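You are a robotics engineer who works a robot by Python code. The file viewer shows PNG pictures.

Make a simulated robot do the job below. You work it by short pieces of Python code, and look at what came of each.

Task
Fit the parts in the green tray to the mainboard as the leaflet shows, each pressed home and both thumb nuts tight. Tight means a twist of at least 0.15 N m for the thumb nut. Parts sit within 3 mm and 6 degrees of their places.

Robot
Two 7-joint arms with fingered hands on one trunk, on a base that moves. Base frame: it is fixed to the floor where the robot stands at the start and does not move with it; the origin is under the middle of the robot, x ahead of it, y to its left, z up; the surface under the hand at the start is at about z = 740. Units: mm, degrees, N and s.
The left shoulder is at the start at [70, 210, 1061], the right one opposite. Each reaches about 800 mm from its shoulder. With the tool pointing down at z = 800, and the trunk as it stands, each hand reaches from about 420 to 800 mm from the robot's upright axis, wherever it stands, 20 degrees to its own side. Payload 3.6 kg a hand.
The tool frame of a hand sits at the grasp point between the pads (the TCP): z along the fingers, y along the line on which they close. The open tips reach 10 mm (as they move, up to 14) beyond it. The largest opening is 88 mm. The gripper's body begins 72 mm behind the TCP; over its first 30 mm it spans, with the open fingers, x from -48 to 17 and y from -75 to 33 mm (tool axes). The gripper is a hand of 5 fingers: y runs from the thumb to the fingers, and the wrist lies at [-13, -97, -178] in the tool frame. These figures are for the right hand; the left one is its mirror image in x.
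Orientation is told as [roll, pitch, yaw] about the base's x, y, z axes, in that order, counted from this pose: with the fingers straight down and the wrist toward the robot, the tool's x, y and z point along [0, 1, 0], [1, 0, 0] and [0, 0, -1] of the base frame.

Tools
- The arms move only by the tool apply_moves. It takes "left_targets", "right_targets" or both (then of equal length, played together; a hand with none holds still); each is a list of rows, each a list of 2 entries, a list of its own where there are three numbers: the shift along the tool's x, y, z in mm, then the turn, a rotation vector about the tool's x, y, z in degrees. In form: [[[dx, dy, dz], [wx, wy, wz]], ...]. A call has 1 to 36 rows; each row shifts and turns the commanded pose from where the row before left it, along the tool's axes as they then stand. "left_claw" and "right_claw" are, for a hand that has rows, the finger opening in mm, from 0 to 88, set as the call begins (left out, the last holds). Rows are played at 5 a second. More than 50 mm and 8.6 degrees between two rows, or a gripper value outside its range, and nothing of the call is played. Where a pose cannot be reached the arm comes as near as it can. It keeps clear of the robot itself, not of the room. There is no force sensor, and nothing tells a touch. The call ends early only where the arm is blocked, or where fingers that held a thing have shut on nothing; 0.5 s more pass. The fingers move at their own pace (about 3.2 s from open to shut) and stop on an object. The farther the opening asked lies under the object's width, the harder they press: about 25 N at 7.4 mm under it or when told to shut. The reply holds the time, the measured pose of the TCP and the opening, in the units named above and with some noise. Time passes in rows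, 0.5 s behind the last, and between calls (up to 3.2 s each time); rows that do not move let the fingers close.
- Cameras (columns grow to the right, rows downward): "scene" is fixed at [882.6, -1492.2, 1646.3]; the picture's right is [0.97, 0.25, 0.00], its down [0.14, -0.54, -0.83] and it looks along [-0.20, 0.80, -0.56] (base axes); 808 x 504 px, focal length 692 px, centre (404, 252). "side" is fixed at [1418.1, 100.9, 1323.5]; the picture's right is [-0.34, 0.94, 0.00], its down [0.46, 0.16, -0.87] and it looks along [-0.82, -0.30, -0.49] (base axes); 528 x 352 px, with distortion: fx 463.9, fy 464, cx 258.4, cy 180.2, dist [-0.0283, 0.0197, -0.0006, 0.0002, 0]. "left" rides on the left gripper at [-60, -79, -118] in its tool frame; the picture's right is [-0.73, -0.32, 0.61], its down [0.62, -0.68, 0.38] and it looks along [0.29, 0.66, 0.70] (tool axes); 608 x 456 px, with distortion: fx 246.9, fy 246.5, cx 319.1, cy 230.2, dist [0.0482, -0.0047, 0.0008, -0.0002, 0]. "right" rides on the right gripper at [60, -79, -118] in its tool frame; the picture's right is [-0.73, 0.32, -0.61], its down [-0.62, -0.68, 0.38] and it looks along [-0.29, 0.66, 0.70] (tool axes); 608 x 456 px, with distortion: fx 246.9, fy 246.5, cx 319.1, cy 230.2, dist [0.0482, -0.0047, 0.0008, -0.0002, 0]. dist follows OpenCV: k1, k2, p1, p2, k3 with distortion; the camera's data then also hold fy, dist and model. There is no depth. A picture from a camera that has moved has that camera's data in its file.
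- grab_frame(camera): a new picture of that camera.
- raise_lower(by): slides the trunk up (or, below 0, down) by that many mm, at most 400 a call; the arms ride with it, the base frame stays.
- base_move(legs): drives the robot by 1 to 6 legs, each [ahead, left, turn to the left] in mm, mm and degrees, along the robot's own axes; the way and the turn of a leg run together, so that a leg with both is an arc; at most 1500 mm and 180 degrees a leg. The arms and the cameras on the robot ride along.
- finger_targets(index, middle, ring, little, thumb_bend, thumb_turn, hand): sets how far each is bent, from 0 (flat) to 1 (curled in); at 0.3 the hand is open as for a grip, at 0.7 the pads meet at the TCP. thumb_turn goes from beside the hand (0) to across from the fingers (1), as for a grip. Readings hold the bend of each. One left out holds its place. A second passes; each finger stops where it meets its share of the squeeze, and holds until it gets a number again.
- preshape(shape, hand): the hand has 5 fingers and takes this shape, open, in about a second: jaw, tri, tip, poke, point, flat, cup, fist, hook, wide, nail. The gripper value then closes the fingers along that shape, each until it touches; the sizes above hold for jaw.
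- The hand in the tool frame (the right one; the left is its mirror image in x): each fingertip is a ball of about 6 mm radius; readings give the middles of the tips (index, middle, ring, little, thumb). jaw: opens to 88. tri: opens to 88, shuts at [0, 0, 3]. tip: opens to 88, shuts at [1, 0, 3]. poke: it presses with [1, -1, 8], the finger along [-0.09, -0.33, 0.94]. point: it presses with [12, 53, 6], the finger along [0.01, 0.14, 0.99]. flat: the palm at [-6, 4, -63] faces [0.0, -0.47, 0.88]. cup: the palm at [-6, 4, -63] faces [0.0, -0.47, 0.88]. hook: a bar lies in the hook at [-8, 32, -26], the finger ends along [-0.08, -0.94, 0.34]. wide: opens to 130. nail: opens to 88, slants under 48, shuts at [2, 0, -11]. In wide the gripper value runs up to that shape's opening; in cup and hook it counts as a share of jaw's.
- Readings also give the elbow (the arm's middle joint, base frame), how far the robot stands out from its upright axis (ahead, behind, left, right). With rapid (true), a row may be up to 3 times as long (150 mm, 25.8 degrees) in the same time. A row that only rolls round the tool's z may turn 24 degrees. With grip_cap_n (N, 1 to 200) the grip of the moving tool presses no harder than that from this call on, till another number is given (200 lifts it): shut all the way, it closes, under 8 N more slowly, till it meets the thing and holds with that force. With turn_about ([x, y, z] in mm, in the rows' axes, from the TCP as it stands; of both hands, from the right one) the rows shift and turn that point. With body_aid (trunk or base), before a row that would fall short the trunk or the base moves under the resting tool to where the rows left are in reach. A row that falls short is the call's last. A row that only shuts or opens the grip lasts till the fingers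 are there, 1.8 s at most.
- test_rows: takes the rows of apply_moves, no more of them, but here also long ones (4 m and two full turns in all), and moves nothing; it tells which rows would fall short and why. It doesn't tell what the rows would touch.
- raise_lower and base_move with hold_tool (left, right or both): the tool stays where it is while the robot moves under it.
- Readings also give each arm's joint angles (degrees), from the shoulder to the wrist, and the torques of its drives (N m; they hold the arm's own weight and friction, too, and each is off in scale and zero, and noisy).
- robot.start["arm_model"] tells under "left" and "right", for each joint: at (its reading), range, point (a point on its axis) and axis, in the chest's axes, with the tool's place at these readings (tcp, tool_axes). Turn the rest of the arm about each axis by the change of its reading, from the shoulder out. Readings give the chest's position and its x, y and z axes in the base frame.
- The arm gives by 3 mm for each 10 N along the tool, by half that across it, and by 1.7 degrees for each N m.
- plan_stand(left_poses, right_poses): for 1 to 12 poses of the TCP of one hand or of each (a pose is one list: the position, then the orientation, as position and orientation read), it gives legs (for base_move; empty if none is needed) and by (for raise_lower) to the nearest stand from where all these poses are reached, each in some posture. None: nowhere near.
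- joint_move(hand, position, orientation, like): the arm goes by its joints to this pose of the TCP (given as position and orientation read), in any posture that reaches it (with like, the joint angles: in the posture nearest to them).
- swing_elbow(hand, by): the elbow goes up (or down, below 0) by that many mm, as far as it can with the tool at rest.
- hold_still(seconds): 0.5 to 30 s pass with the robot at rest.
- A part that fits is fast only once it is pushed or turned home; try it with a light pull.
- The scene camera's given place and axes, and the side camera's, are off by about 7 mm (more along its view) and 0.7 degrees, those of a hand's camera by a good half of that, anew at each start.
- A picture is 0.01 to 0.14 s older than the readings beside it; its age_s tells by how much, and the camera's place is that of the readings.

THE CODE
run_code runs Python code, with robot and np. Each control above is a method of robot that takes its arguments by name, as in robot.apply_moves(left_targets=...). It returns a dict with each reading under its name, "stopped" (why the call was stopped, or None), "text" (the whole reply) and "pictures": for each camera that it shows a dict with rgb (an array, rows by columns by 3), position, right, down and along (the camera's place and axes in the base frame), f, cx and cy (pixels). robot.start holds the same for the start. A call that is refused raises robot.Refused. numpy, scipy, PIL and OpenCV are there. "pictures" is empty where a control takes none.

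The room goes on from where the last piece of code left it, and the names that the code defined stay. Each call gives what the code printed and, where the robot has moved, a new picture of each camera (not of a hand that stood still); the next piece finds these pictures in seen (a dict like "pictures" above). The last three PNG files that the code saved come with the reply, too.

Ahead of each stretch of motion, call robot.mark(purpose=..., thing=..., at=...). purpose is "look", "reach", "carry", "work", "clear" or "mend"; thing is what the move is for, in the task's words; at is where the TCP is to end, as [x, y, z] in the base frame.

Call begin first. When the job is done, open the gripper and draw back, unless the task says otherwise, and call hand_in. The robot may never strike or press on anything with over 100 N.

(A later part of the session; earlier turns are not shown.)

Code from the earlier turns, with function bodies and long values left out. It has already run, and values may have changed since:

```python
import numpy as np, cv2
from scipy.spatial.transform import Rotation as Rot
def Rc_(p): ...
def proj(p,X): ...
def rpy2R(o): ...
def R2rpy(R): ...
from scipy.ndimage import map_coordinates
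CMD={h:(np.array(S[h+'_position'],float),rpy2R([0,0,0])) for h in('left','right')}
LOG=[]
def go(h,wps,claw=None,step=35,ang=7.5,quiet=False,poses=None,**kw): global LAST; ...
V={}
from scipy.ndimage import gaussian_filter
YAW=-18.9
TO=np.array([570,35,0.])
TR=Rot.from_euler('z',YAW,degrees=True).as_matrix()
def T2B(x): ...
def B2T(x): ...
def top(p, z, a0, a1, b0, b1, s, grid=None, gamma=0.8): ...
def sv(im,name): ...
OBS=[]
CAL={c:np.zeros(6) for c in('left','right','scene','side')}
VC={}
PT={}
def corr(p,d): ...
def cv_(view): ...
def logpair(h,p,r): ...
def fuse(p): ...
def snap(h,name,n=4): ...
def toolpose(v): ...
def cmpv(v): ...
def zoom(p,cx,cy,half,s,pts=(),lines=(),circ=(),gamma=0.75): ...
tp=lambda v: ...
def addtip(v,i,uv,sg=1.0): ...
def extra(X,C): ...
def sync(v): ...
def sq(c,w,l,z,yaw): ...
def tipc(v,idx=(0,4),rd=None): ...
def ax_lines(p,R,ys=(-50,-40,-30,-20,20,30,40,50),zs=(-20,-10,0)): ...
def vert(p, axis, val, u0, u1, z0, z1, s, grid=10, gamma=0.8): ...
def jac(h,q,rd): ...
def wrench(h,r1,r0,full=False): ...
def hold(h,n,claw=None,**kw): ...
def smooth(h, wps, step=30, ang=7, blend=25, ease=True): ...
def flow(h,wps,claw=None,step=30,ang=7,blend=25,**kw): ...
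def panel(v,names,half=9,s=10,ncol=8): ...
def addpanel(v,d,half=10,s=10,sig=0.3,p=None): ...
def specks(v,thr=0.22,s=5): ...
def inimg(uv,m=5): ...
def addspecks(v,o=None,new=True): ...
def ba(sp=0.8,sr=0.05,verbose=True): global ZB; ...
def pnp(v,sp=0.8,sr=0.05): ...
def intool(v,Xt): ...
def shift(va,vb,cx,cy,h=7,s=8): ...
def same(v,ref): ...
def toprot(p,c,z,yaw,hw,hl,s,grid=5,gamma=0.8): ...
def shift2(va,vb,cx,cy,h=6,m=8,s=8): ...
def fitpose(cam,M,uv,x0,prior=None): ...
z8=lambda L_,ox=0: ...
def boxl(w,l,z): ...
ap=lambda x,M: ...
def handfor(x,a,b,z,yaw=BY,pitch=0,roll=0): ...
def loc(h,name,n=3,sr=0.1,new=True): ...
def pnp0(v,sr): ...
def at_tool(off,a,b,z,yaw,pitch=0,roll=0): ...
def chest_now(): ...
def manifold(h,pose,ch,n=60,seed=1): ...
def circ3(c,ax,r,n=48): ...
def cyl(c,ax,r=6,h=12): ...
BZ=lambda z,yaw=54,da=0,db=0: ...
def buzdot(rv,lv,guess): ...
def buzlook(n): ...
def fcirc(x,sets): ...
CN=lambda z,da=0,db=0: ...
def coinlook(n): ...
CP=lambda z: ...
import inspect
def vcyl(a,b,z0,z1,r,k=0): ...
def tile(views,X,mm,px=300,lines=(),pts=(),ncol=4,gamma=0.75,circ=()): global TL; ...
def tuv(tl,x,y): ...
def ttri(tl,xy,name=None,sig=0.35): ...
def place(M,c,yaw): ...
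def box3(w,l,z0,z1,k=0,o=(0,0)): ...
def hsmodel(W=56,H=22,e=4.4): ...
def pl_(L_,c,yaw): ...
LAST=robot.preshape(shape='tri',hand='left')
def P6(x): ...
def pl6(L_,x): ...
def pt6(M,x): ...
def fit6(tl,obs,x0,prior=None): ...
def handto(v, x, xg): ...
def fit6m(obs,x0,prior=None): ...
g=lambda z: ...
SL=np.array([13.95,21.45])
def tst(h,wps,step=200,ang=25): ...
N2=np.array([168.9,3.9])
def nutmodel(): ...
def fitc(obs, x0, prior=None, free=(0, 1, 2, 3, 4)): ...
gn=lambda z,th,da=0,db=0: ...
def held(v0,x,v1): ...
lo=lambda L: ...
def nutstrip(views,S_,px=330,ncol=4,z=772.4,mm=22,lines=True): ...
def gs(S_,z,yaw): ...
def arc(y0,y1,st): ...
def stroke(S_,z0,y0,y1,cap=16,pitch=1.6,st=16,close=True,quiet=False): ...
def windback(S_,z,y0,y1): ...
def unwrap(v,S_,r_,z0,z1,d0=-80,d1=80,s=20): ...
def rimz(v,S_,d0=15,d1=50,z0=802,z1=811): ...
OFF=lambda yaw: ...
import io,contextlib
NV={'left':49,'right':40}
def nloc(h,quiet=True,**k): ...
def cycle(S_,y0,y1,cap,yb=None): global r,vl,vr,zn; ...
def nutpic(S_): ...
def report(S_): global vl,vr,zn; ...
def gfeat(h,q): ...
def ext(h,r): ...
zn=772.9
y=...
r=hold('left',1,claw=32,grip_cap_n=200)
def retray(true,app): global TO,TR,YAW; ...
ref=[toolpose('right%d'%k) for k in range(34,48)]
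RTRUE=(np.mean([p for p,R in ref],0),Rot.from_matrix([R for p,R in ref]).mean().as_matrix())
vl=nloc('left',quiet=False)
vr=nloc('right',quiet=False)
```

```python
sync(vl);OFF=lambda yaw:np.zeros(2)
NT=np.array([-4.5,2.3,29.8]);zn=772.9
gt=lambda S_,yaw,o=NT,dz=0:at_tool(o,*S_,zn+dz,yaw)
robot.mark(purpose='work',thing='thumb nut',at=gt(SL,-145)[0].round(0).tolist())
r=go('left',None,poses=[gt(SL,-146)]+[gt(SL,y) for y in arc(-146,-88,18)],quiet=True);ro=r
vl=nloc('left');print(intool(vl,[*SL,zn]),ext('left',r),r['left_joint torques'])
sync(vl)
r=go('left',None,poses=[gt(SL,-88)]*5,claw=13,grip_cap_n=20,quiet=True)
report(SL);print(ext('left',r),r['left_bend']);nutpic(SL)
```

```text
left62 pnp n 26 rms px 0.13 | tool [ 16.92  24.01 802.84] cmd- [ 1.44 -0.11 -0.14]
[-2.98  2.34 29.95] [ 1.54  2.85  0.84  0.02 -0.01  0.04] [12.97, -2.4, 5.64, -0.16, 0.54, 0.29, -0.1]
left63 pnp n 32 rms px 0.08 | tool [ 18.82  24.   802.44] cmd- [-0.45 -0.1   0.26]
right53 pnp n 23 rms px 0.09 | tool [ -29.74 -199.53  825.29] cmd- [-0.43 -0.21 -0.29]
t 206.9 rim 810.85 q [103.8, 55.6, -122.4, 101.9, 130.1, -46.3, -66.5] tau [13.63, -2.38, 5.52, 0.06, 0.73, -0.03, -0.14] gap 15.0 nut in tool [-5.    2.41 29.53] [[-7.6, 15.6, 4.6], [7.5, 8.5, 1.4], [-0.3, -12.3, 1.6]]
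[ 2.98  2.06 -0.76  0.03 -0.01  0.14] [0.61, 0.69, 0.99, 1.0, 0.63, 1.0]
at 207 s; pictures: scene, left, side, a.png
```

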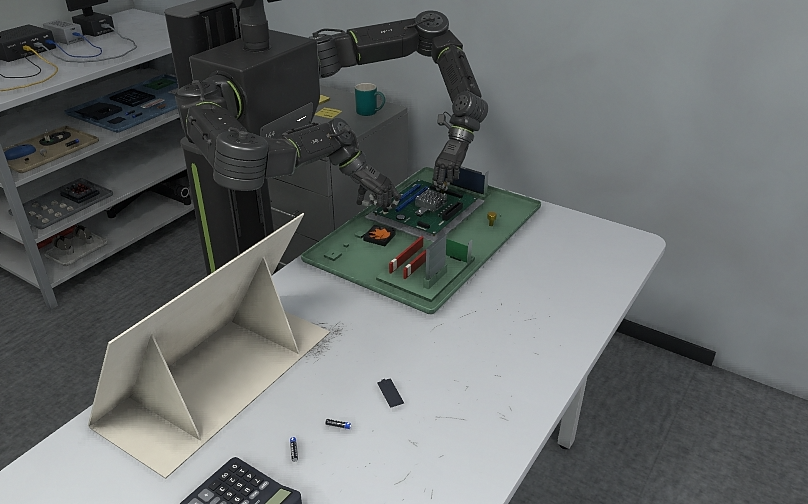

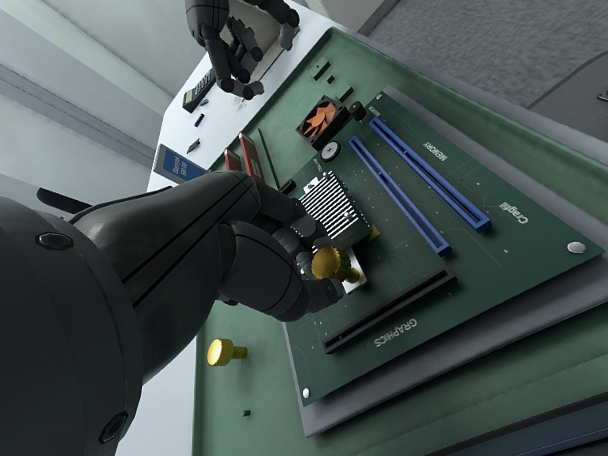

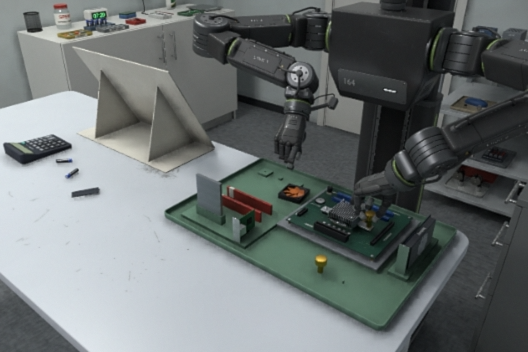

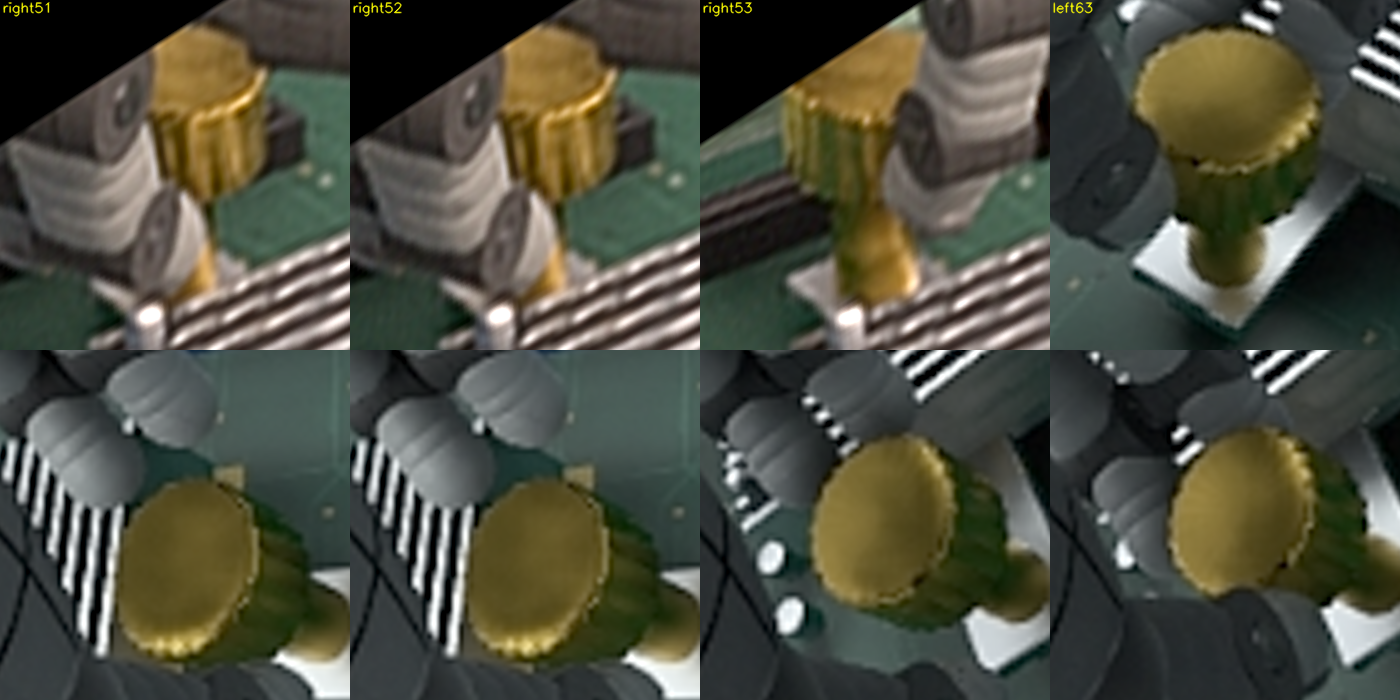

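```python
LAST=r=robot.finger_targets(hand='left',middle=0.55,index=0.72,thumb_bend=0.72)
print(r['stopped'],r['left_bend'],r['left_fingertips'],r.get('left_shape'),ext('left',r),r['left_joint torques'])
report(SL)
nutpic(SL)
```

```text
None [0.58, 0.56, 1.0, 1.0, 0.71, 1.0] [[-5.0, 17.1, 4.7], [5.7, 23.2, 1.0], [20.2, -6.1, -53.2], [30.9, -5.3, -57.8], [1.2, -11.5, 3.8]] fingers [ 0.09  4.61  4.42  0.02 -0.01  0.09] [11.8, -3.47, 5.15, -0.3, 0.38, 0.5, -0.19]
left64 pnp n 27 rms px 0.10 | tool [ 17.56  24.44 804.  ] cmd- [ 0.81 -0.53 -1.3 ]
right54 pnp n 22 rms px 0.09 | tool [ -30.24 -199.43  825.39] cmd- [ 0.07 -0.31 -0.39]
t 207.9 rim 810.95 q [104.0, 55.7, -122.4, 102.0, 130.1, -46.5, -66.5] tau [11.8, -3.47, 5.15, -0.3, 0.38, 0.5, -0.19] gap 14.4 nut in tool [-3.76  2.88 31.09] [[-5.0, 17.1, 4.7], [5.7, 23.2, 1.0], [1.2, -11.5, 3.8]]
at 208 s; pictures: scene, side, a.png
```

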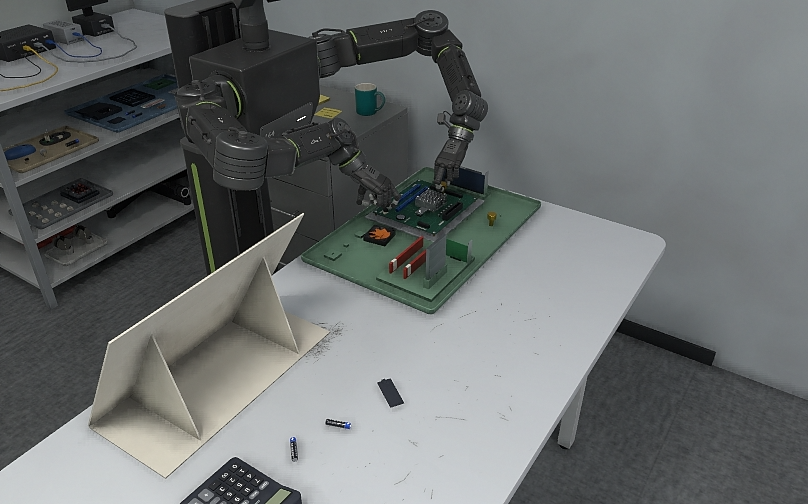

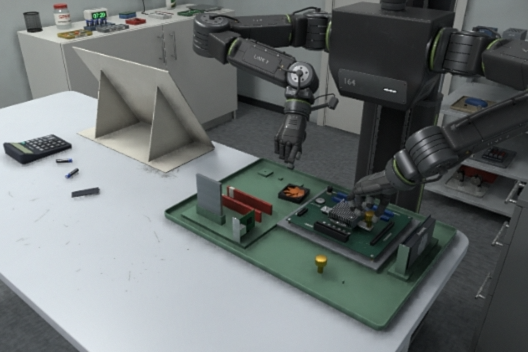

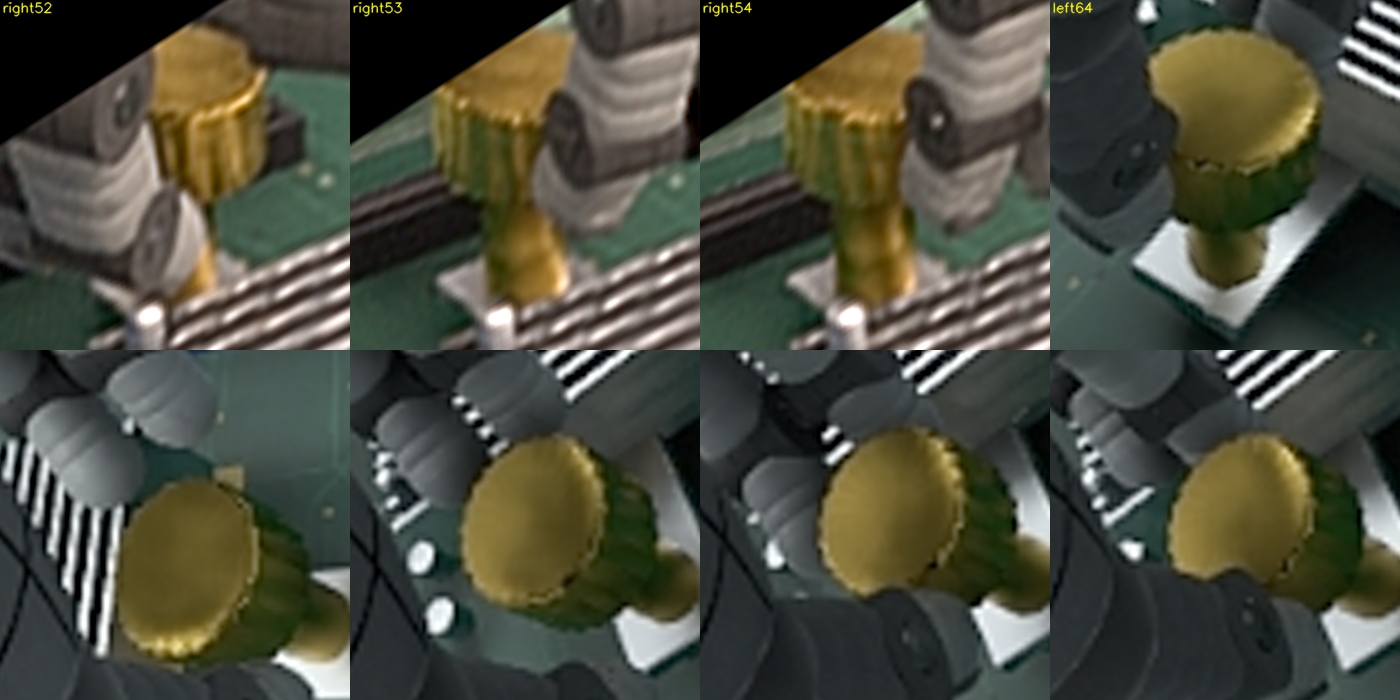

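```python
for y in(-100,-112,-124):
    r=go('left',None,poses=[gt(SL,y+6),gt(SL,y)],quiet=True)
    report(SL);m=ext('left',r);print('   ext',m,r['left_bend'])
    if r['left_fingertips'][4][0]<-4.5 or np.hypot(*m[:2])>7:break
nutpic(SL)
sv(np.vstack([unwrap('right%d'%k,SL,11,795,806,d0=-85,d1=30,s=30)[::2] for k in range(52,NV['right']+1)]),'b.png')
```

```text
left65 pnp n 25 rms px 0.09 | tool [ 18.45  23.53 803.8 ] cmd- [ 0.33 -0.59 -1.1 ]
right55 pnp n 24 rms px 0.09 | tool [ -29.98 -199.47  825.23] cmd- [-0.2  -0.27 -0.23]
t 208.9 rim 809.1 q [102.0, 52.6, -120.1, 97.2, 133.9, -54.6, -78.6] tau [12.66, -3.39, 5.08, 0.22, 0.83, 0.15, -0.12] gap 14.1 nut in tool [-4.23  2.92 30.87] [[-4.7, 15.9, 4.2], [5.7, 23.2, 1.0], [0.3, -11.7, 4.1]]
   ext [ 2.3   4.77  2.78  0.02 -0.01  0.07] [0.58, 0.55, 1.0, 1.0, 0.71, 1.0]
left66 pnp n 29 rms px 0.09 | tool [ 20.29  21.8  803.56] cmd- [-1.3   0.1  -0.86]
right56 pnp n 22 rms px 0.11 | tool [ -29.71 -199.73  825.19] cmd- [-0.46 -0.01 -0.19]
t 209.9 rim 809.35 q [99.4, 49.2, -117.0, 92.1, 135.3, -63.4, -88.8] tau [12.85, -2.52, 5.08, 0.15, 0.89, -0.41, -0.1] gap 13.5 nut in tool [-5.82  2.79 30.63] [[-4.7, 15.9, 4.2], [5.7, 23.2, 1.0], [0.3, -11.7, 4.1]]
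   ext [ 4.15  2.7   1.12  0.02 -0.01  0.1 ] [0.58, 0.55, 1.0, 1.0, 0.71, 1.0]
left67 pnp n 27 rms px 0.14 | tool [ 20.89  19.83 803.32] cmd- [-1.92  1.01 -0.62]
right57 pnp n 21 rms px 0.08 | tool [ -29.6  -200.1   825.22] cmd- [-0.58  0.36 -0.22]
t 210.8 rim 805.35 q [98.1, 45.3, -116.0, 87.6, 136.2, -71.2, -98.7] tau [12.78, -1.56, 4.25, -0.14, 0.63, -1.04, -0.05] gap 12.1 nut in tool [-6.79  2.54 30.39] [[-4.7, 15.9, 4.2], [5.7, 23.2, 1.0], [0.2, -10.6, 4.7]]
   ext [ 5.81 -0.32  0.98  0.02 -0.01  0.1 ] [0.59, 0.55, 1.0, 1.0, 0.71, 1.0]
at 211 s; pictures: scene, left, side, a.png, b.png
```

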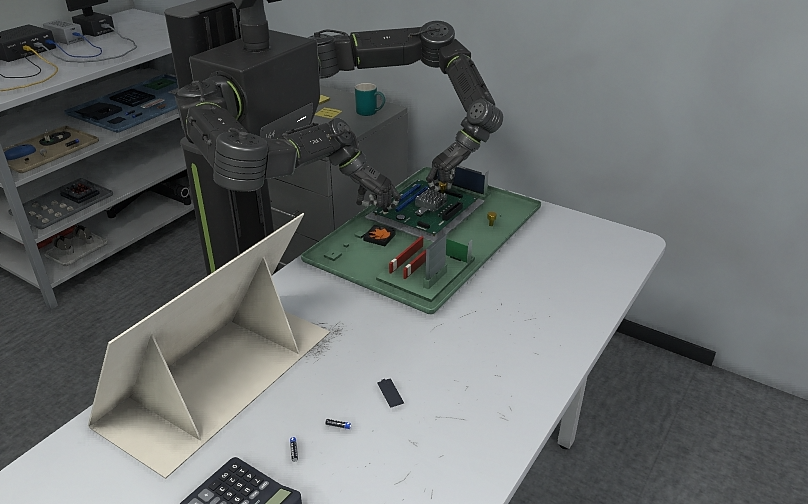

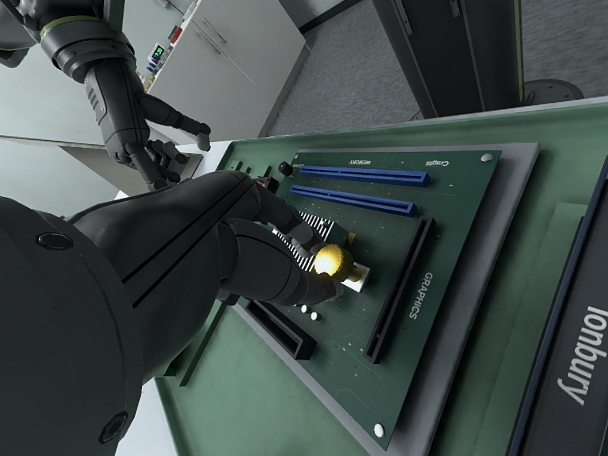

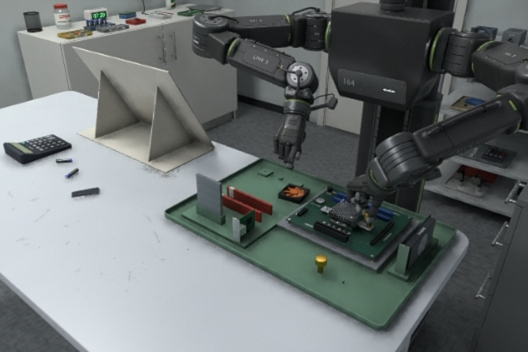

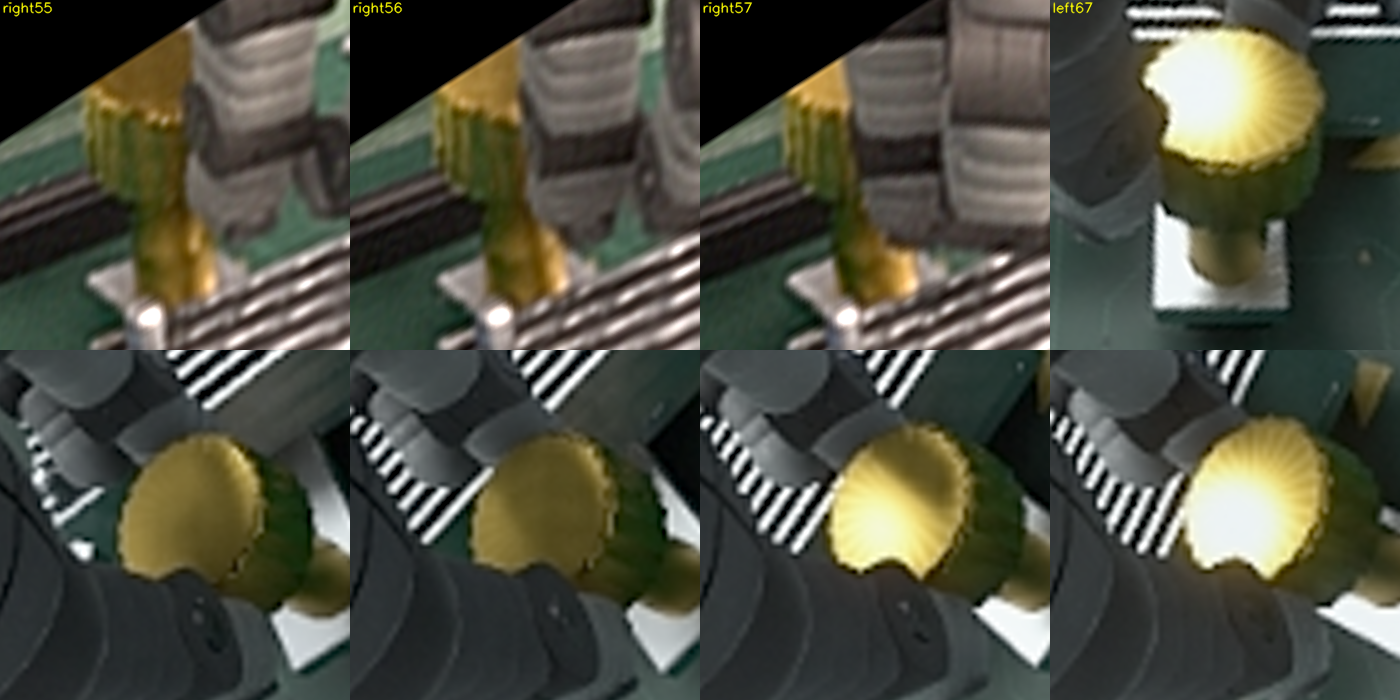

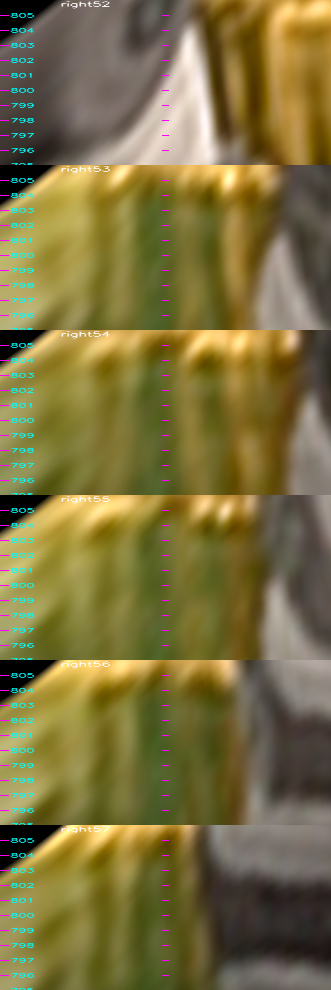

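```python
LAST=r=robot.finger_targets(hand='left',index=0.52,thumb_bend=0.58);print(r['left_fingertips'],ext('left',r),r['left_joint torques'])
vl=nloc('left');sync(vl)
N0=np.array([-0.8,0.6,30.0])
ys=arc(-124,10,20);ps=[gt(SL,y,NT+(N0-NT)*min(1,(i+1)/3),dz=0.5) for i,y in enumerate(ys)]
r=go('left',None,poses=ps,quiet=True)
LAST=robot.preshape(shape='tip',hand='left');print(LAST['left_fingertips'])
vl=nloc('left');sync(vl)
r=go('left',None,poses=[gt(SL,10,N0)]*2,claw=27,grip_cap_n=200,quiet=True)
report(SL);print(ext('left',r));nutpic(SL)
```

```text
[[-4.8, 25.9, 3.2], [9.3, 21.7, 3.5], [20.2, -6.1, -53.2], [30.9, -5.3, -57.8], [2.0, -20.9, 3.3]] [ 1.51  1.47 -0.48  0.02 -0.01  0.02] [15.35, -1.84, 5.6, -0.65, 0.64, -0.02, -0.12]
left68 pnp n 27 rms px 0.16 | tool [ 19.63  20.62 802.6 ] cmd- [-0.66  0.22  0.1 ]
Traceback (most recent call last):
  File "code122", line 5, in <module>
    r=go('left',None,poses=ps,quiet=True)
  File "code5", line 36, in go
    r=robot.apply_moves(**a,**kw);CMD[h]=poses[-1];LAST=r;LOG.append((h,CMD[h],r))
Refused: row 1 steps farther than a row can; nothing moved
at 212 s; pictures: scene, left, side
```

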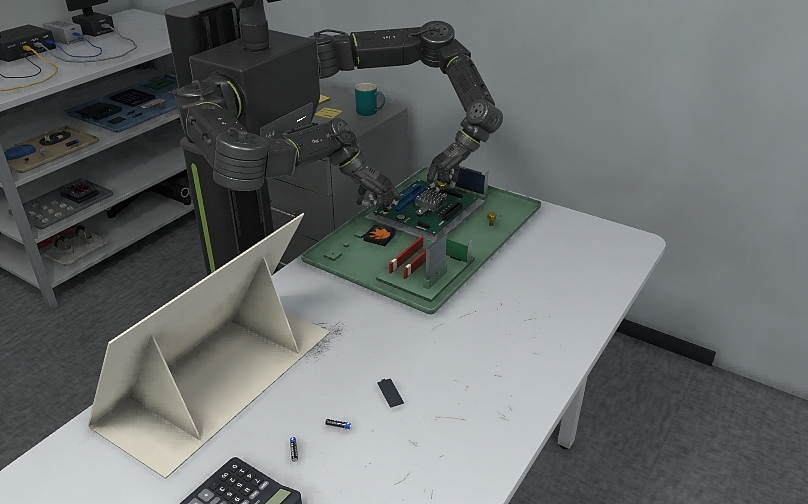

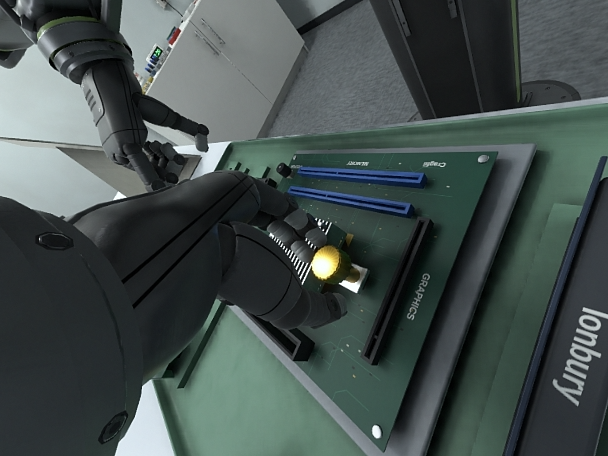

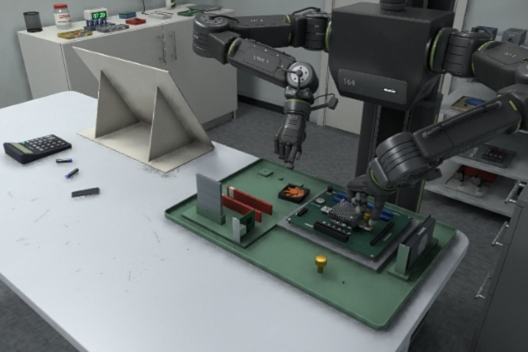

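```python
ys=np.r_[-117,np.linspace(-98,2,6),10];ps=[gt(SL,y,NT+(N0-NT)*min(1,(i+1)/3),dz=0.5) for i,y in enumerate(ys)]
r=go('left',None,poses=ps,quiet=True)
LAST=robot.preshape(shape='tip',hand='left');print(LAST['left_fingertips'])
vl=nloc('left');sync(vl)
r=go('left',None,poses=[gt(SL,10,N0)]*2,claw=27,grip_cap_n=200,quiet=True)
report(SL);print(ext('left',r));nutpic(SL)
```

```text
[[-0.5, 46.4, 3.1], [7.8, -3.3, -38.3], [20.6, -6.3, -47.6], [30.9, -5.4, -53.4], [-0.4, -48.9, 2.1]]
left69 pnp n 24 rms px 0.07 | tool [ 12.49  20.39 803.14] cmd- [0.74 1.74 0.26]
left70 pnp n 21 rms px 0.05 | tool [ 13.62  22.39 803.56] cmd- [-0.4  -0.26 -0.66]
right58 pnp n 23 rms px 0.11 | tool [ -29.67 -199.52  825.24] cmd- [-0.5  -0.22 -0.24]
t 216.5 rim 805.55 q [98.4, 54.6, -115.7, 130.1, 42.4, -73.2, 96.6] tau [12.04, -1.4, 5.34, 0.24, -0.63, 0.05, -0.13] gap 33.0 nut in tool [-1.12  0.13 30.66] [[-0.9, 21.4, 3.1], [7.7, -3.1, -40.4], [0.3, -20.7, 3.4]]
[-1.    0.39  1.29 -0.    0.    0.03]
at 217 s; pictures: scene, left, side, a.png
```

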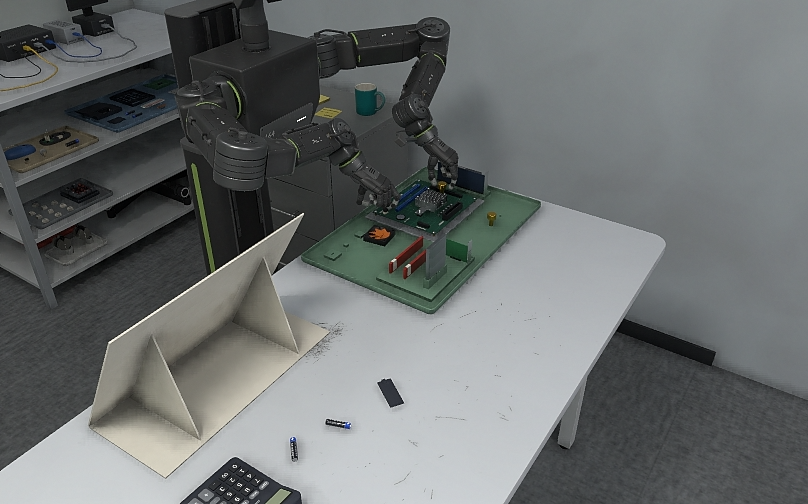

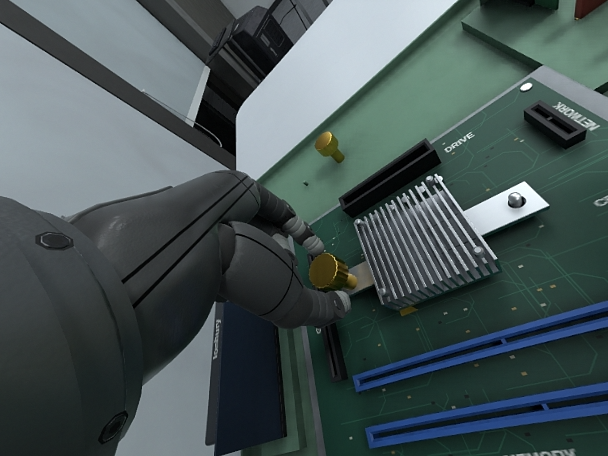

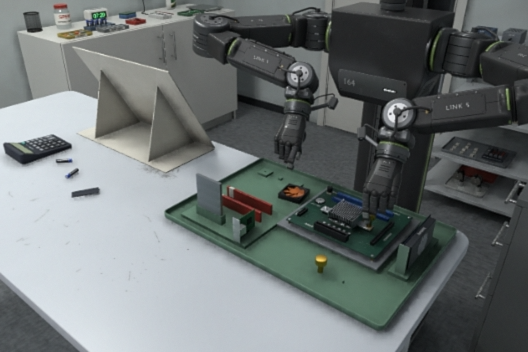

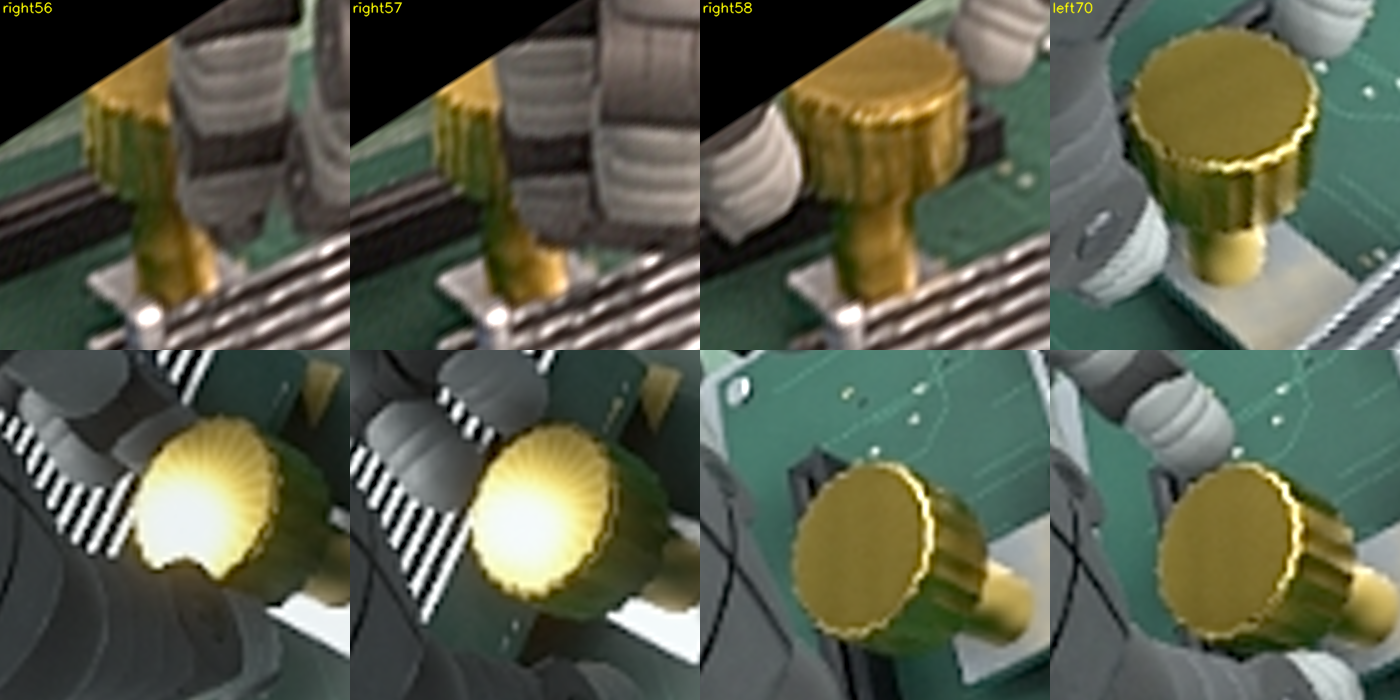

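```python
def tstep(S_,yaw,x,y=0.6,dz=0):
    r=go('left',None,poses=[gt(S_,yaw,np.array([x,y,29.5]),dz)],quiet=True);return trep(S_)
def trep(S_):
    global vl,vr
    r=LAST
    with contextlib.redirect_stdout(io.StringIO()): vl=nloc('left');vr=nloc('right')
    m=ext('left',r);Ft=(TR@m[:3])@CMD['left'][1]
    print('t',r['t'],vl,vr,'yaw %.0f'%(R2rpy(CMD['left'][1])[2]-YAW),'nut',intool(vl,[*S_,zn]).round(1),'idx',r['left_fingertips'][0],'th',r['left_fingertips'][4],'F tool',Ft.round(1),'Mz',m[5],'tau',r['left_joint torques'][4:],'R',B2T(toolpose(vr)[0]).round(1)[:2],r['left_bend']);return Ft,m
r=go('left',None,poses=[gt(SL,10,np.array([-0.5,0.8,29.5]))]*3,claw=12,grip_cap_n=25,quiet=True);trep(SL)
for yaw,x in((3,-1.8),(-4,-3.0),(-11,-4.2)):
    Ft,m=tstep(SL,yaw,x)
    if np.hypot(*Ft[:2])>5:break
nutpic(SL)
```

```text
t 218.4 left71 right59 yaw 10 nut [-0.7  0.6 30.1] idx [-0.1, 12.8, 3.1] th [-0.3, -15.0, 2.6] F tool [ 0.2 -1.2 -1. ] Mz 0.0 tau [-0.56, 0.02, -0.12] R [ -29.7 -199.6] [0.63, 1.0, 1.0, 1.0, 0.62, 1.0]
t 219.2 left72 right60 yaw 3 nut [-1.6  0.6 30.1] idx [-0.1, 12.8, 3.1] th [-1.6, -14.8, 1.9] F tool [ 0.4 -1.9 -0.4] Mz 0.06 tau [-0.88, 0.16, -0.14] R [ -29.6 -200. ] [0.63, 1.0, 1.0, 1.0, 0.62, 1.0]
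t 220.1 left73 right61 yaw -4 nut [-2.5  0.9 30. ] idx [-0.1, 12.8, 3.1] th [-3.6, -15.7, 2.6] F tool [-0.6 -2.7 -2.6] Mz 0.07 tau [-0.79, 0.01, -0.19] R [ -29.5 -199.9] [0.63, 1.0, 1.0, 1.0, 0.62, 0.99]
t 220.9 left74 right62 yaw -11 nut [-4.   1.2 30. ] idx [-0.9, 13.3, 3.3] th [-3.0, -13.6, 1.9] F tool [-1.2 -1.1 -0.8] Mz 0.06 tau [-0.65, -0.04, -0.2] R [ -29.7 -199.8] [0.64, 1.0, 1.0, 1.0, 0.62, 1.0]
at 221 s; pictures: scene, left, side, a.png
```

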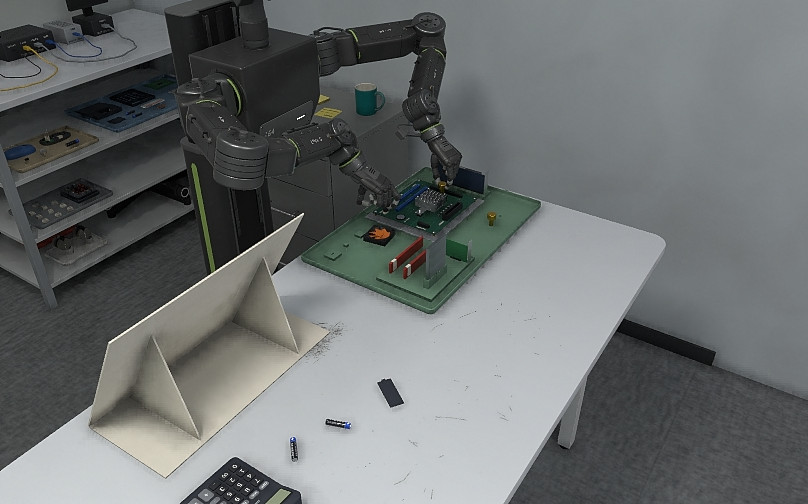

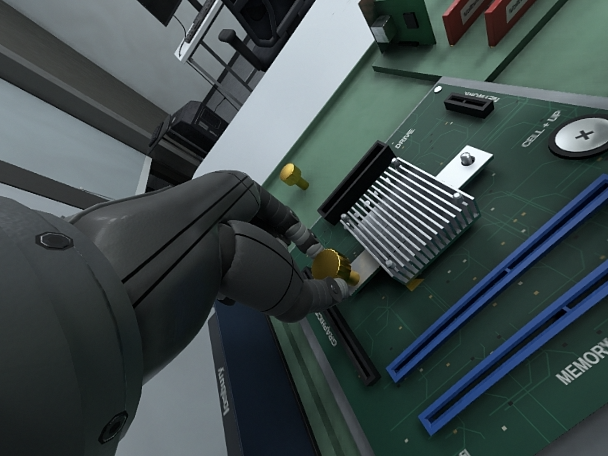

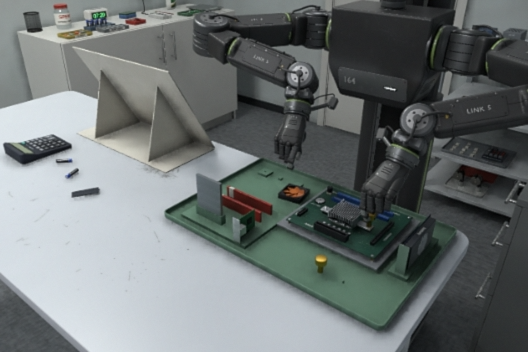

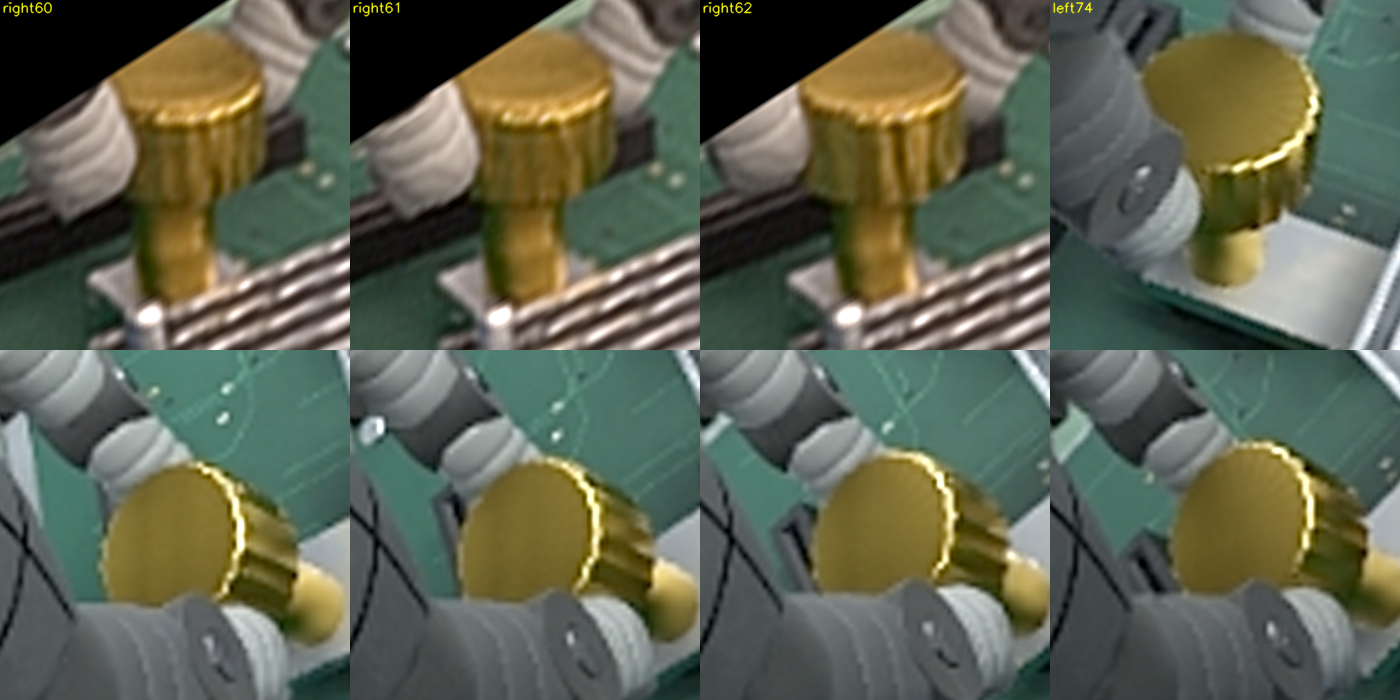

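```python
def knurl(v,S_,z,N=None):
    c=cv_(v);o=B2T(c['position']);ph=np.arctan2(o[1]-S_[1],o[0]-S_[0]);t=ph+np.radians(np.linspace(-10,110,240));out=[]
    rr=np.linspace(10.3,11.6,8);T_,R_=np.meshgrid(t,rr);uv=proj(c,T2B(np.c_[S_[0]+(R_*np.cos(T_)).ravel(),S_[1]+(R_*np.sin(T_)).ravel(),np.full(T_.size,z)]))
    g_=np.log(map_coordinates(V[v]['rgbf'][...,0],[uv[:,1],uv[:,0]],order=3).clip(1,255)).reshape(T_.shape);g_=(g_-gaussian_filter(g_,(0,14)))*np.hanning(len(t))
    F=lambda n:(g_*np.exp(-1j*n*t)).sum(1)
    if N is None:return [(n,round(float(np.abs(F(n)).mean()),1)) for n in range(16,38,2)]
    f=F(N);return (np.degrees(-np.angle(f))/N).round(1),np.abs(f).round(0)
print(knurl('left70',SL,805.2),knurl('left41',N2+[0,0.3],775.1))
for yaw,x in((-18,-4.5),(-25,-4.5),(-32,-4.5)):
    Ft,m=tstep(SL,yaw,x,0.9)
    if np.hypot(*Ft[:2])>5 or m[5]>0.32:break
nutpic(SL)
for k in range(70,NV['left']+1):print(k,*knurl('left%d'%k,SL,805.2,24))
```

```text
[(16, 11.4), (18, 11.1), (20, 11.8), (22, 14.0), (24, 15.5), (26, 14.2), (28, 10.4), (30, 8.2), (32, 7.3), (34, 6.0), (36, 4.7)] [(16, 2.3), (18, 2.9), (20, 5.4), (22, 7.8), (24, 7.9), (26, 5.3), (28, 2.4), (30, 2.2), (32, 2.1), (34, 1.7), (36, 1.9)]
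t 222.0 left75 right63 yaw -18 nut [-6.6 -2.5 29.1] idx [-7.4, 8.6, 2.1] th [4.4, 1.0, -4.0] F tool [ 4.   6.2 -0.6] Mz 0.04 tau [1.12, 0.52, -0.11] R [ -28.2 -199.3] [0.7, 1.0, 1.0, 1.0, 0.81, 1.0]
70 [-5.8  2.2  1.8  1.7  1.5  1.2  0.2 -2.1] [ 2.  5. 13. 22. 30. 29. 16.  7.]
71 [-3.1  1.8  2.1  2.   1.4  0.2 -2.8 -5.2] [ 3.  5. 10. 14. 14. 10.  6. 10.]
72 [-4.8  0.5  1.6  1.5  1.2  0.5 -0.2 -1. ] [ 4.  2.  8. 14. 20. 20. 12.  4.]
73 [-4.7  1.1  1.2  1.1  1.   1.   1.5  2.4] [ 3.  3.  9. 14. 16. 13. 10.  8.]
74 [ 4.9 -0.7 -1.4 -1.8 -2.1 -2.6 -3.2 -3.6] [ 4.  4. 11. 19. 26. 27. 24. 15.]
75 [ 5.3  4.5  3.6  2.8  1.9  0.8 -0.7 -2.7] [5. 6. 7. 8. 7. 6. 5. 4.]
at 223 s; pictures: scene, left, side, a.png
```

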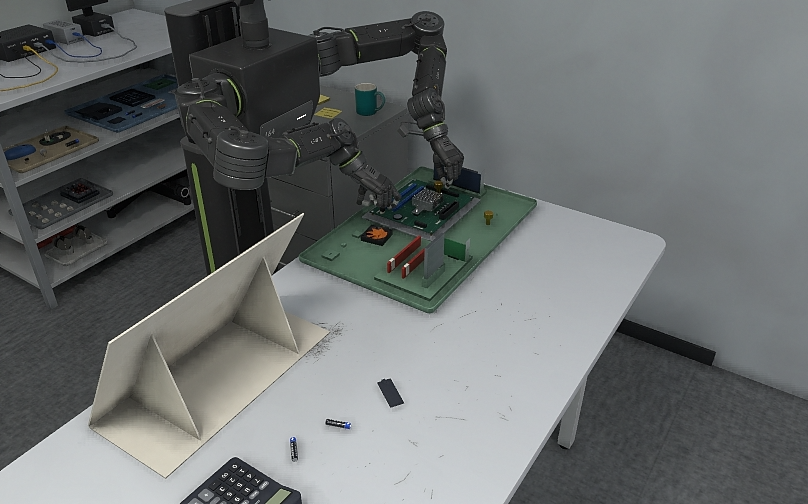

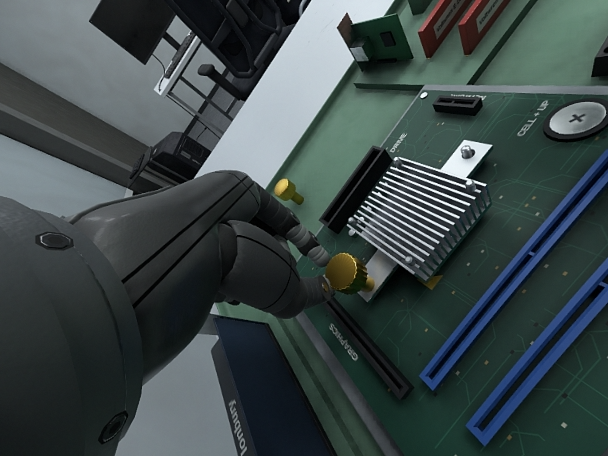

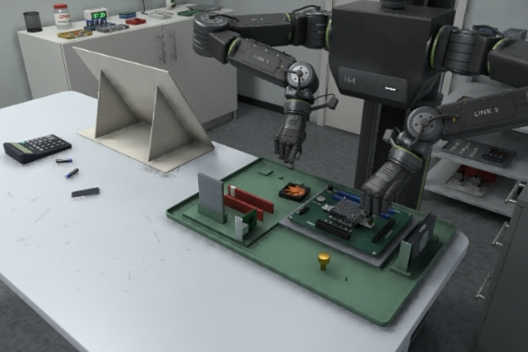

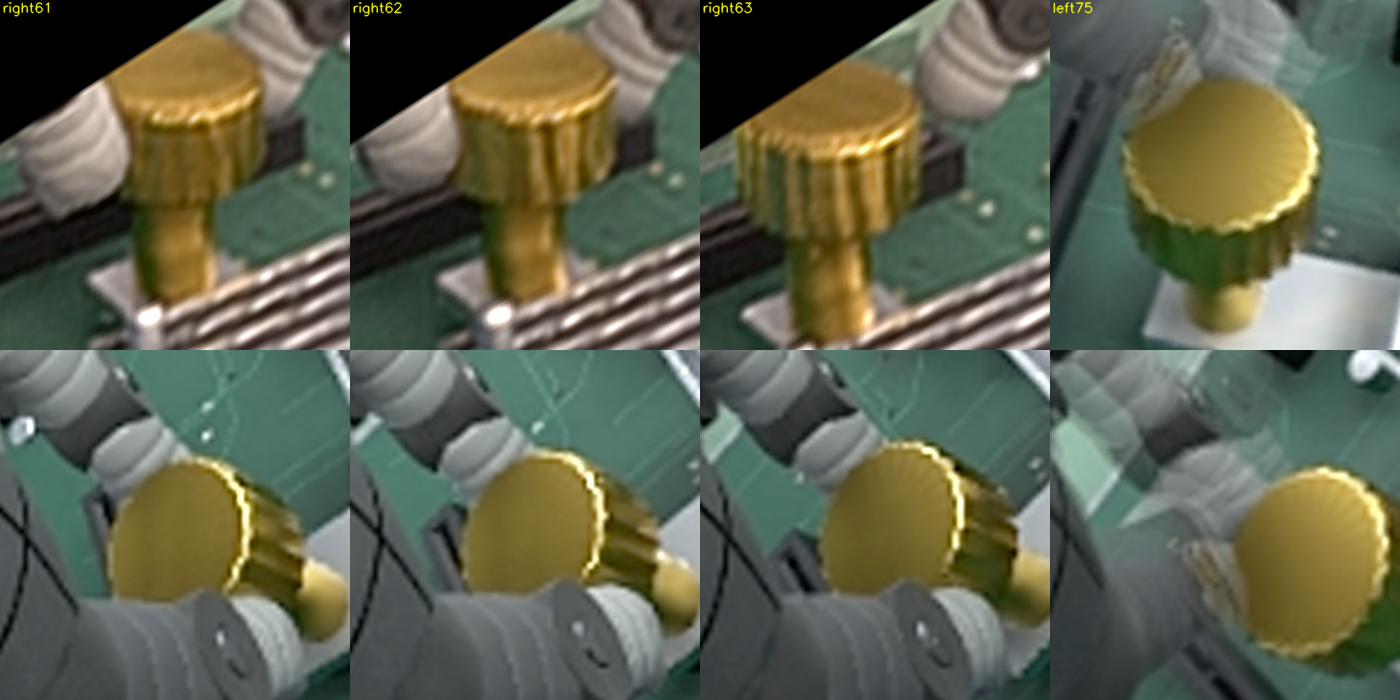

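```python
def reloc(v,rad=25):
    o=[x for x in specks(v)[0] if inimg(x[1])];X=np.array([x[0][:2] for x in o]);Kn=np.array([PT[n][:2] for n in PT if n.startswith('_')]);best=(0,)
    from scipy.spatial import cKDTree
    for th in np.arange(-4,4.01,0.2):
        G_=Rot.from_euler('z',th,degrees=True).as_matrix();D=(Kn[None]-(X@G_[:2,:2].T)[:,None]).reshape(-1,2);D=D[np.linalg.norm(D,axis=1)<rad];t_=cKDTree(D);n=t_.query_ball_point(D,0.5,return_length=True);i=n.argmax()
        if n[i]>best[0]:best=(n[i],th,D[t_.query_ball_point(D[i],0.5)].mean(0),G_)
    n,th,d,G_=best;print(v,'matches',n,'of',len(X),th,d)
    c=cv_(v);pos=T2B(G_@B2T(c['position'])+np.r_[d,0]);Rn=Rc_(c)@G_.T;p0=corr(V[v],CAL[V[v]['cam']])
    VC[v]=np.r_[Rc_(p0)@(pos-p0['position']),np.degrees(Rot.from_matrix(Rc_(p0)@Rn.T).as_rotvec())]
    addspecks(v,new=False);pnp(v,sp=30,sr=3);addspecks(v,new=False);pnp(v,sp=30,sr=3)
def tray_update():
    global vl,vr
    snap('right','tmpR',3);VC.pop('tmpR',None);reloc('tmpR');retray(RTRUE,toolpose('tmpR'));OBS[:]=[o for o in OBS if o[0]!='tmpR']
    vl=nloc('left',quiet=False);vr=nloc('right',quiet=False)
bad=('left75','right63');seen_={o[1] for o in OBS if o[0] not in bad}
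for n in [n for n in PT if n.startswith('_') and n not in seen_]: PT['x'+n]=PT.pop(n)
OBS[:]=[o for o in OBS if o[0] not in bad]
tray_update()
print(intool(vl,[*SL,zn]),rimz(vr,SL),knurl(vl,SL,805.2,24))
sv(np.hstack([top(cv_(v),745,-100,230,-330,30,1.9,grid=50) for v in('right47',vr)]),'a.png')
sv(zoom(V[vl],330,270,60,6),'b.png')
```

```text
tmpR matches 23 of 23 -0.9999999999999973 [8.53 2.59]
tmpR pnp n 24 rms px 0.07
tmpR tool(T) [ -23.23 -196.43  824.74] read [-3.85 -2.75 -1.04] [0.04 0.11 0.86] cam [-7.18 -3.08  0.77] [-0.01  0.1   0.94] cmd [-6.94 -3.32  0.26] [ 0.15 -0.17  0.66]
tmpR pnp n 25 rms px 0.08
tmpR tool(T) [ -23.23 -196.45  824.74] read [-3.85 -2.73 -1.04] [0.04 0.1  0.87] cam [-7.18 -3.06  0.77] [-0.01  0.09  0.94] cmd [-6.94 -3.3   0.26] [ 0.14 -0.19  0.67]
tray now [564.34  36.32   0.  ] -18.514816797927022
left76 pnp n 20 rms px 0.08
left76 tool(T) [ 25.4   29.43 803.07] read [ 4.28  0.53 -0.97] [-0.03 -0.05  0.3 ] cam [0.96 0.75 0.01] [ 0.   -0.05 -0.16] cmd [-0.54 -0.71 -0.67] [ 0.12  0.11 -0.26]
right64 pnp n 24 rms px 0.08
right64 tool(T) [ -23.16 -196.45  824.66] read [ 2.71  0.7  -0.96] [ 0.02  0.06 -0.09] cam [-0.62  0.42  0.85] [-0.03  0.05 -0.02] cmd [-0.39  0.18  0.34] [ 0.12 -0.22 -0.29]
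[-11.18  -8.36  30.17] 805.25 (array([ 6.7,  0.2, -0.7, -0.9, -1. , -1.2, -1.3, -1.4]), array([ 6.,  1.,  9., 17., 23., 22., 15.,  7.]))
at 223 s; pictures: a.png, b.png
```

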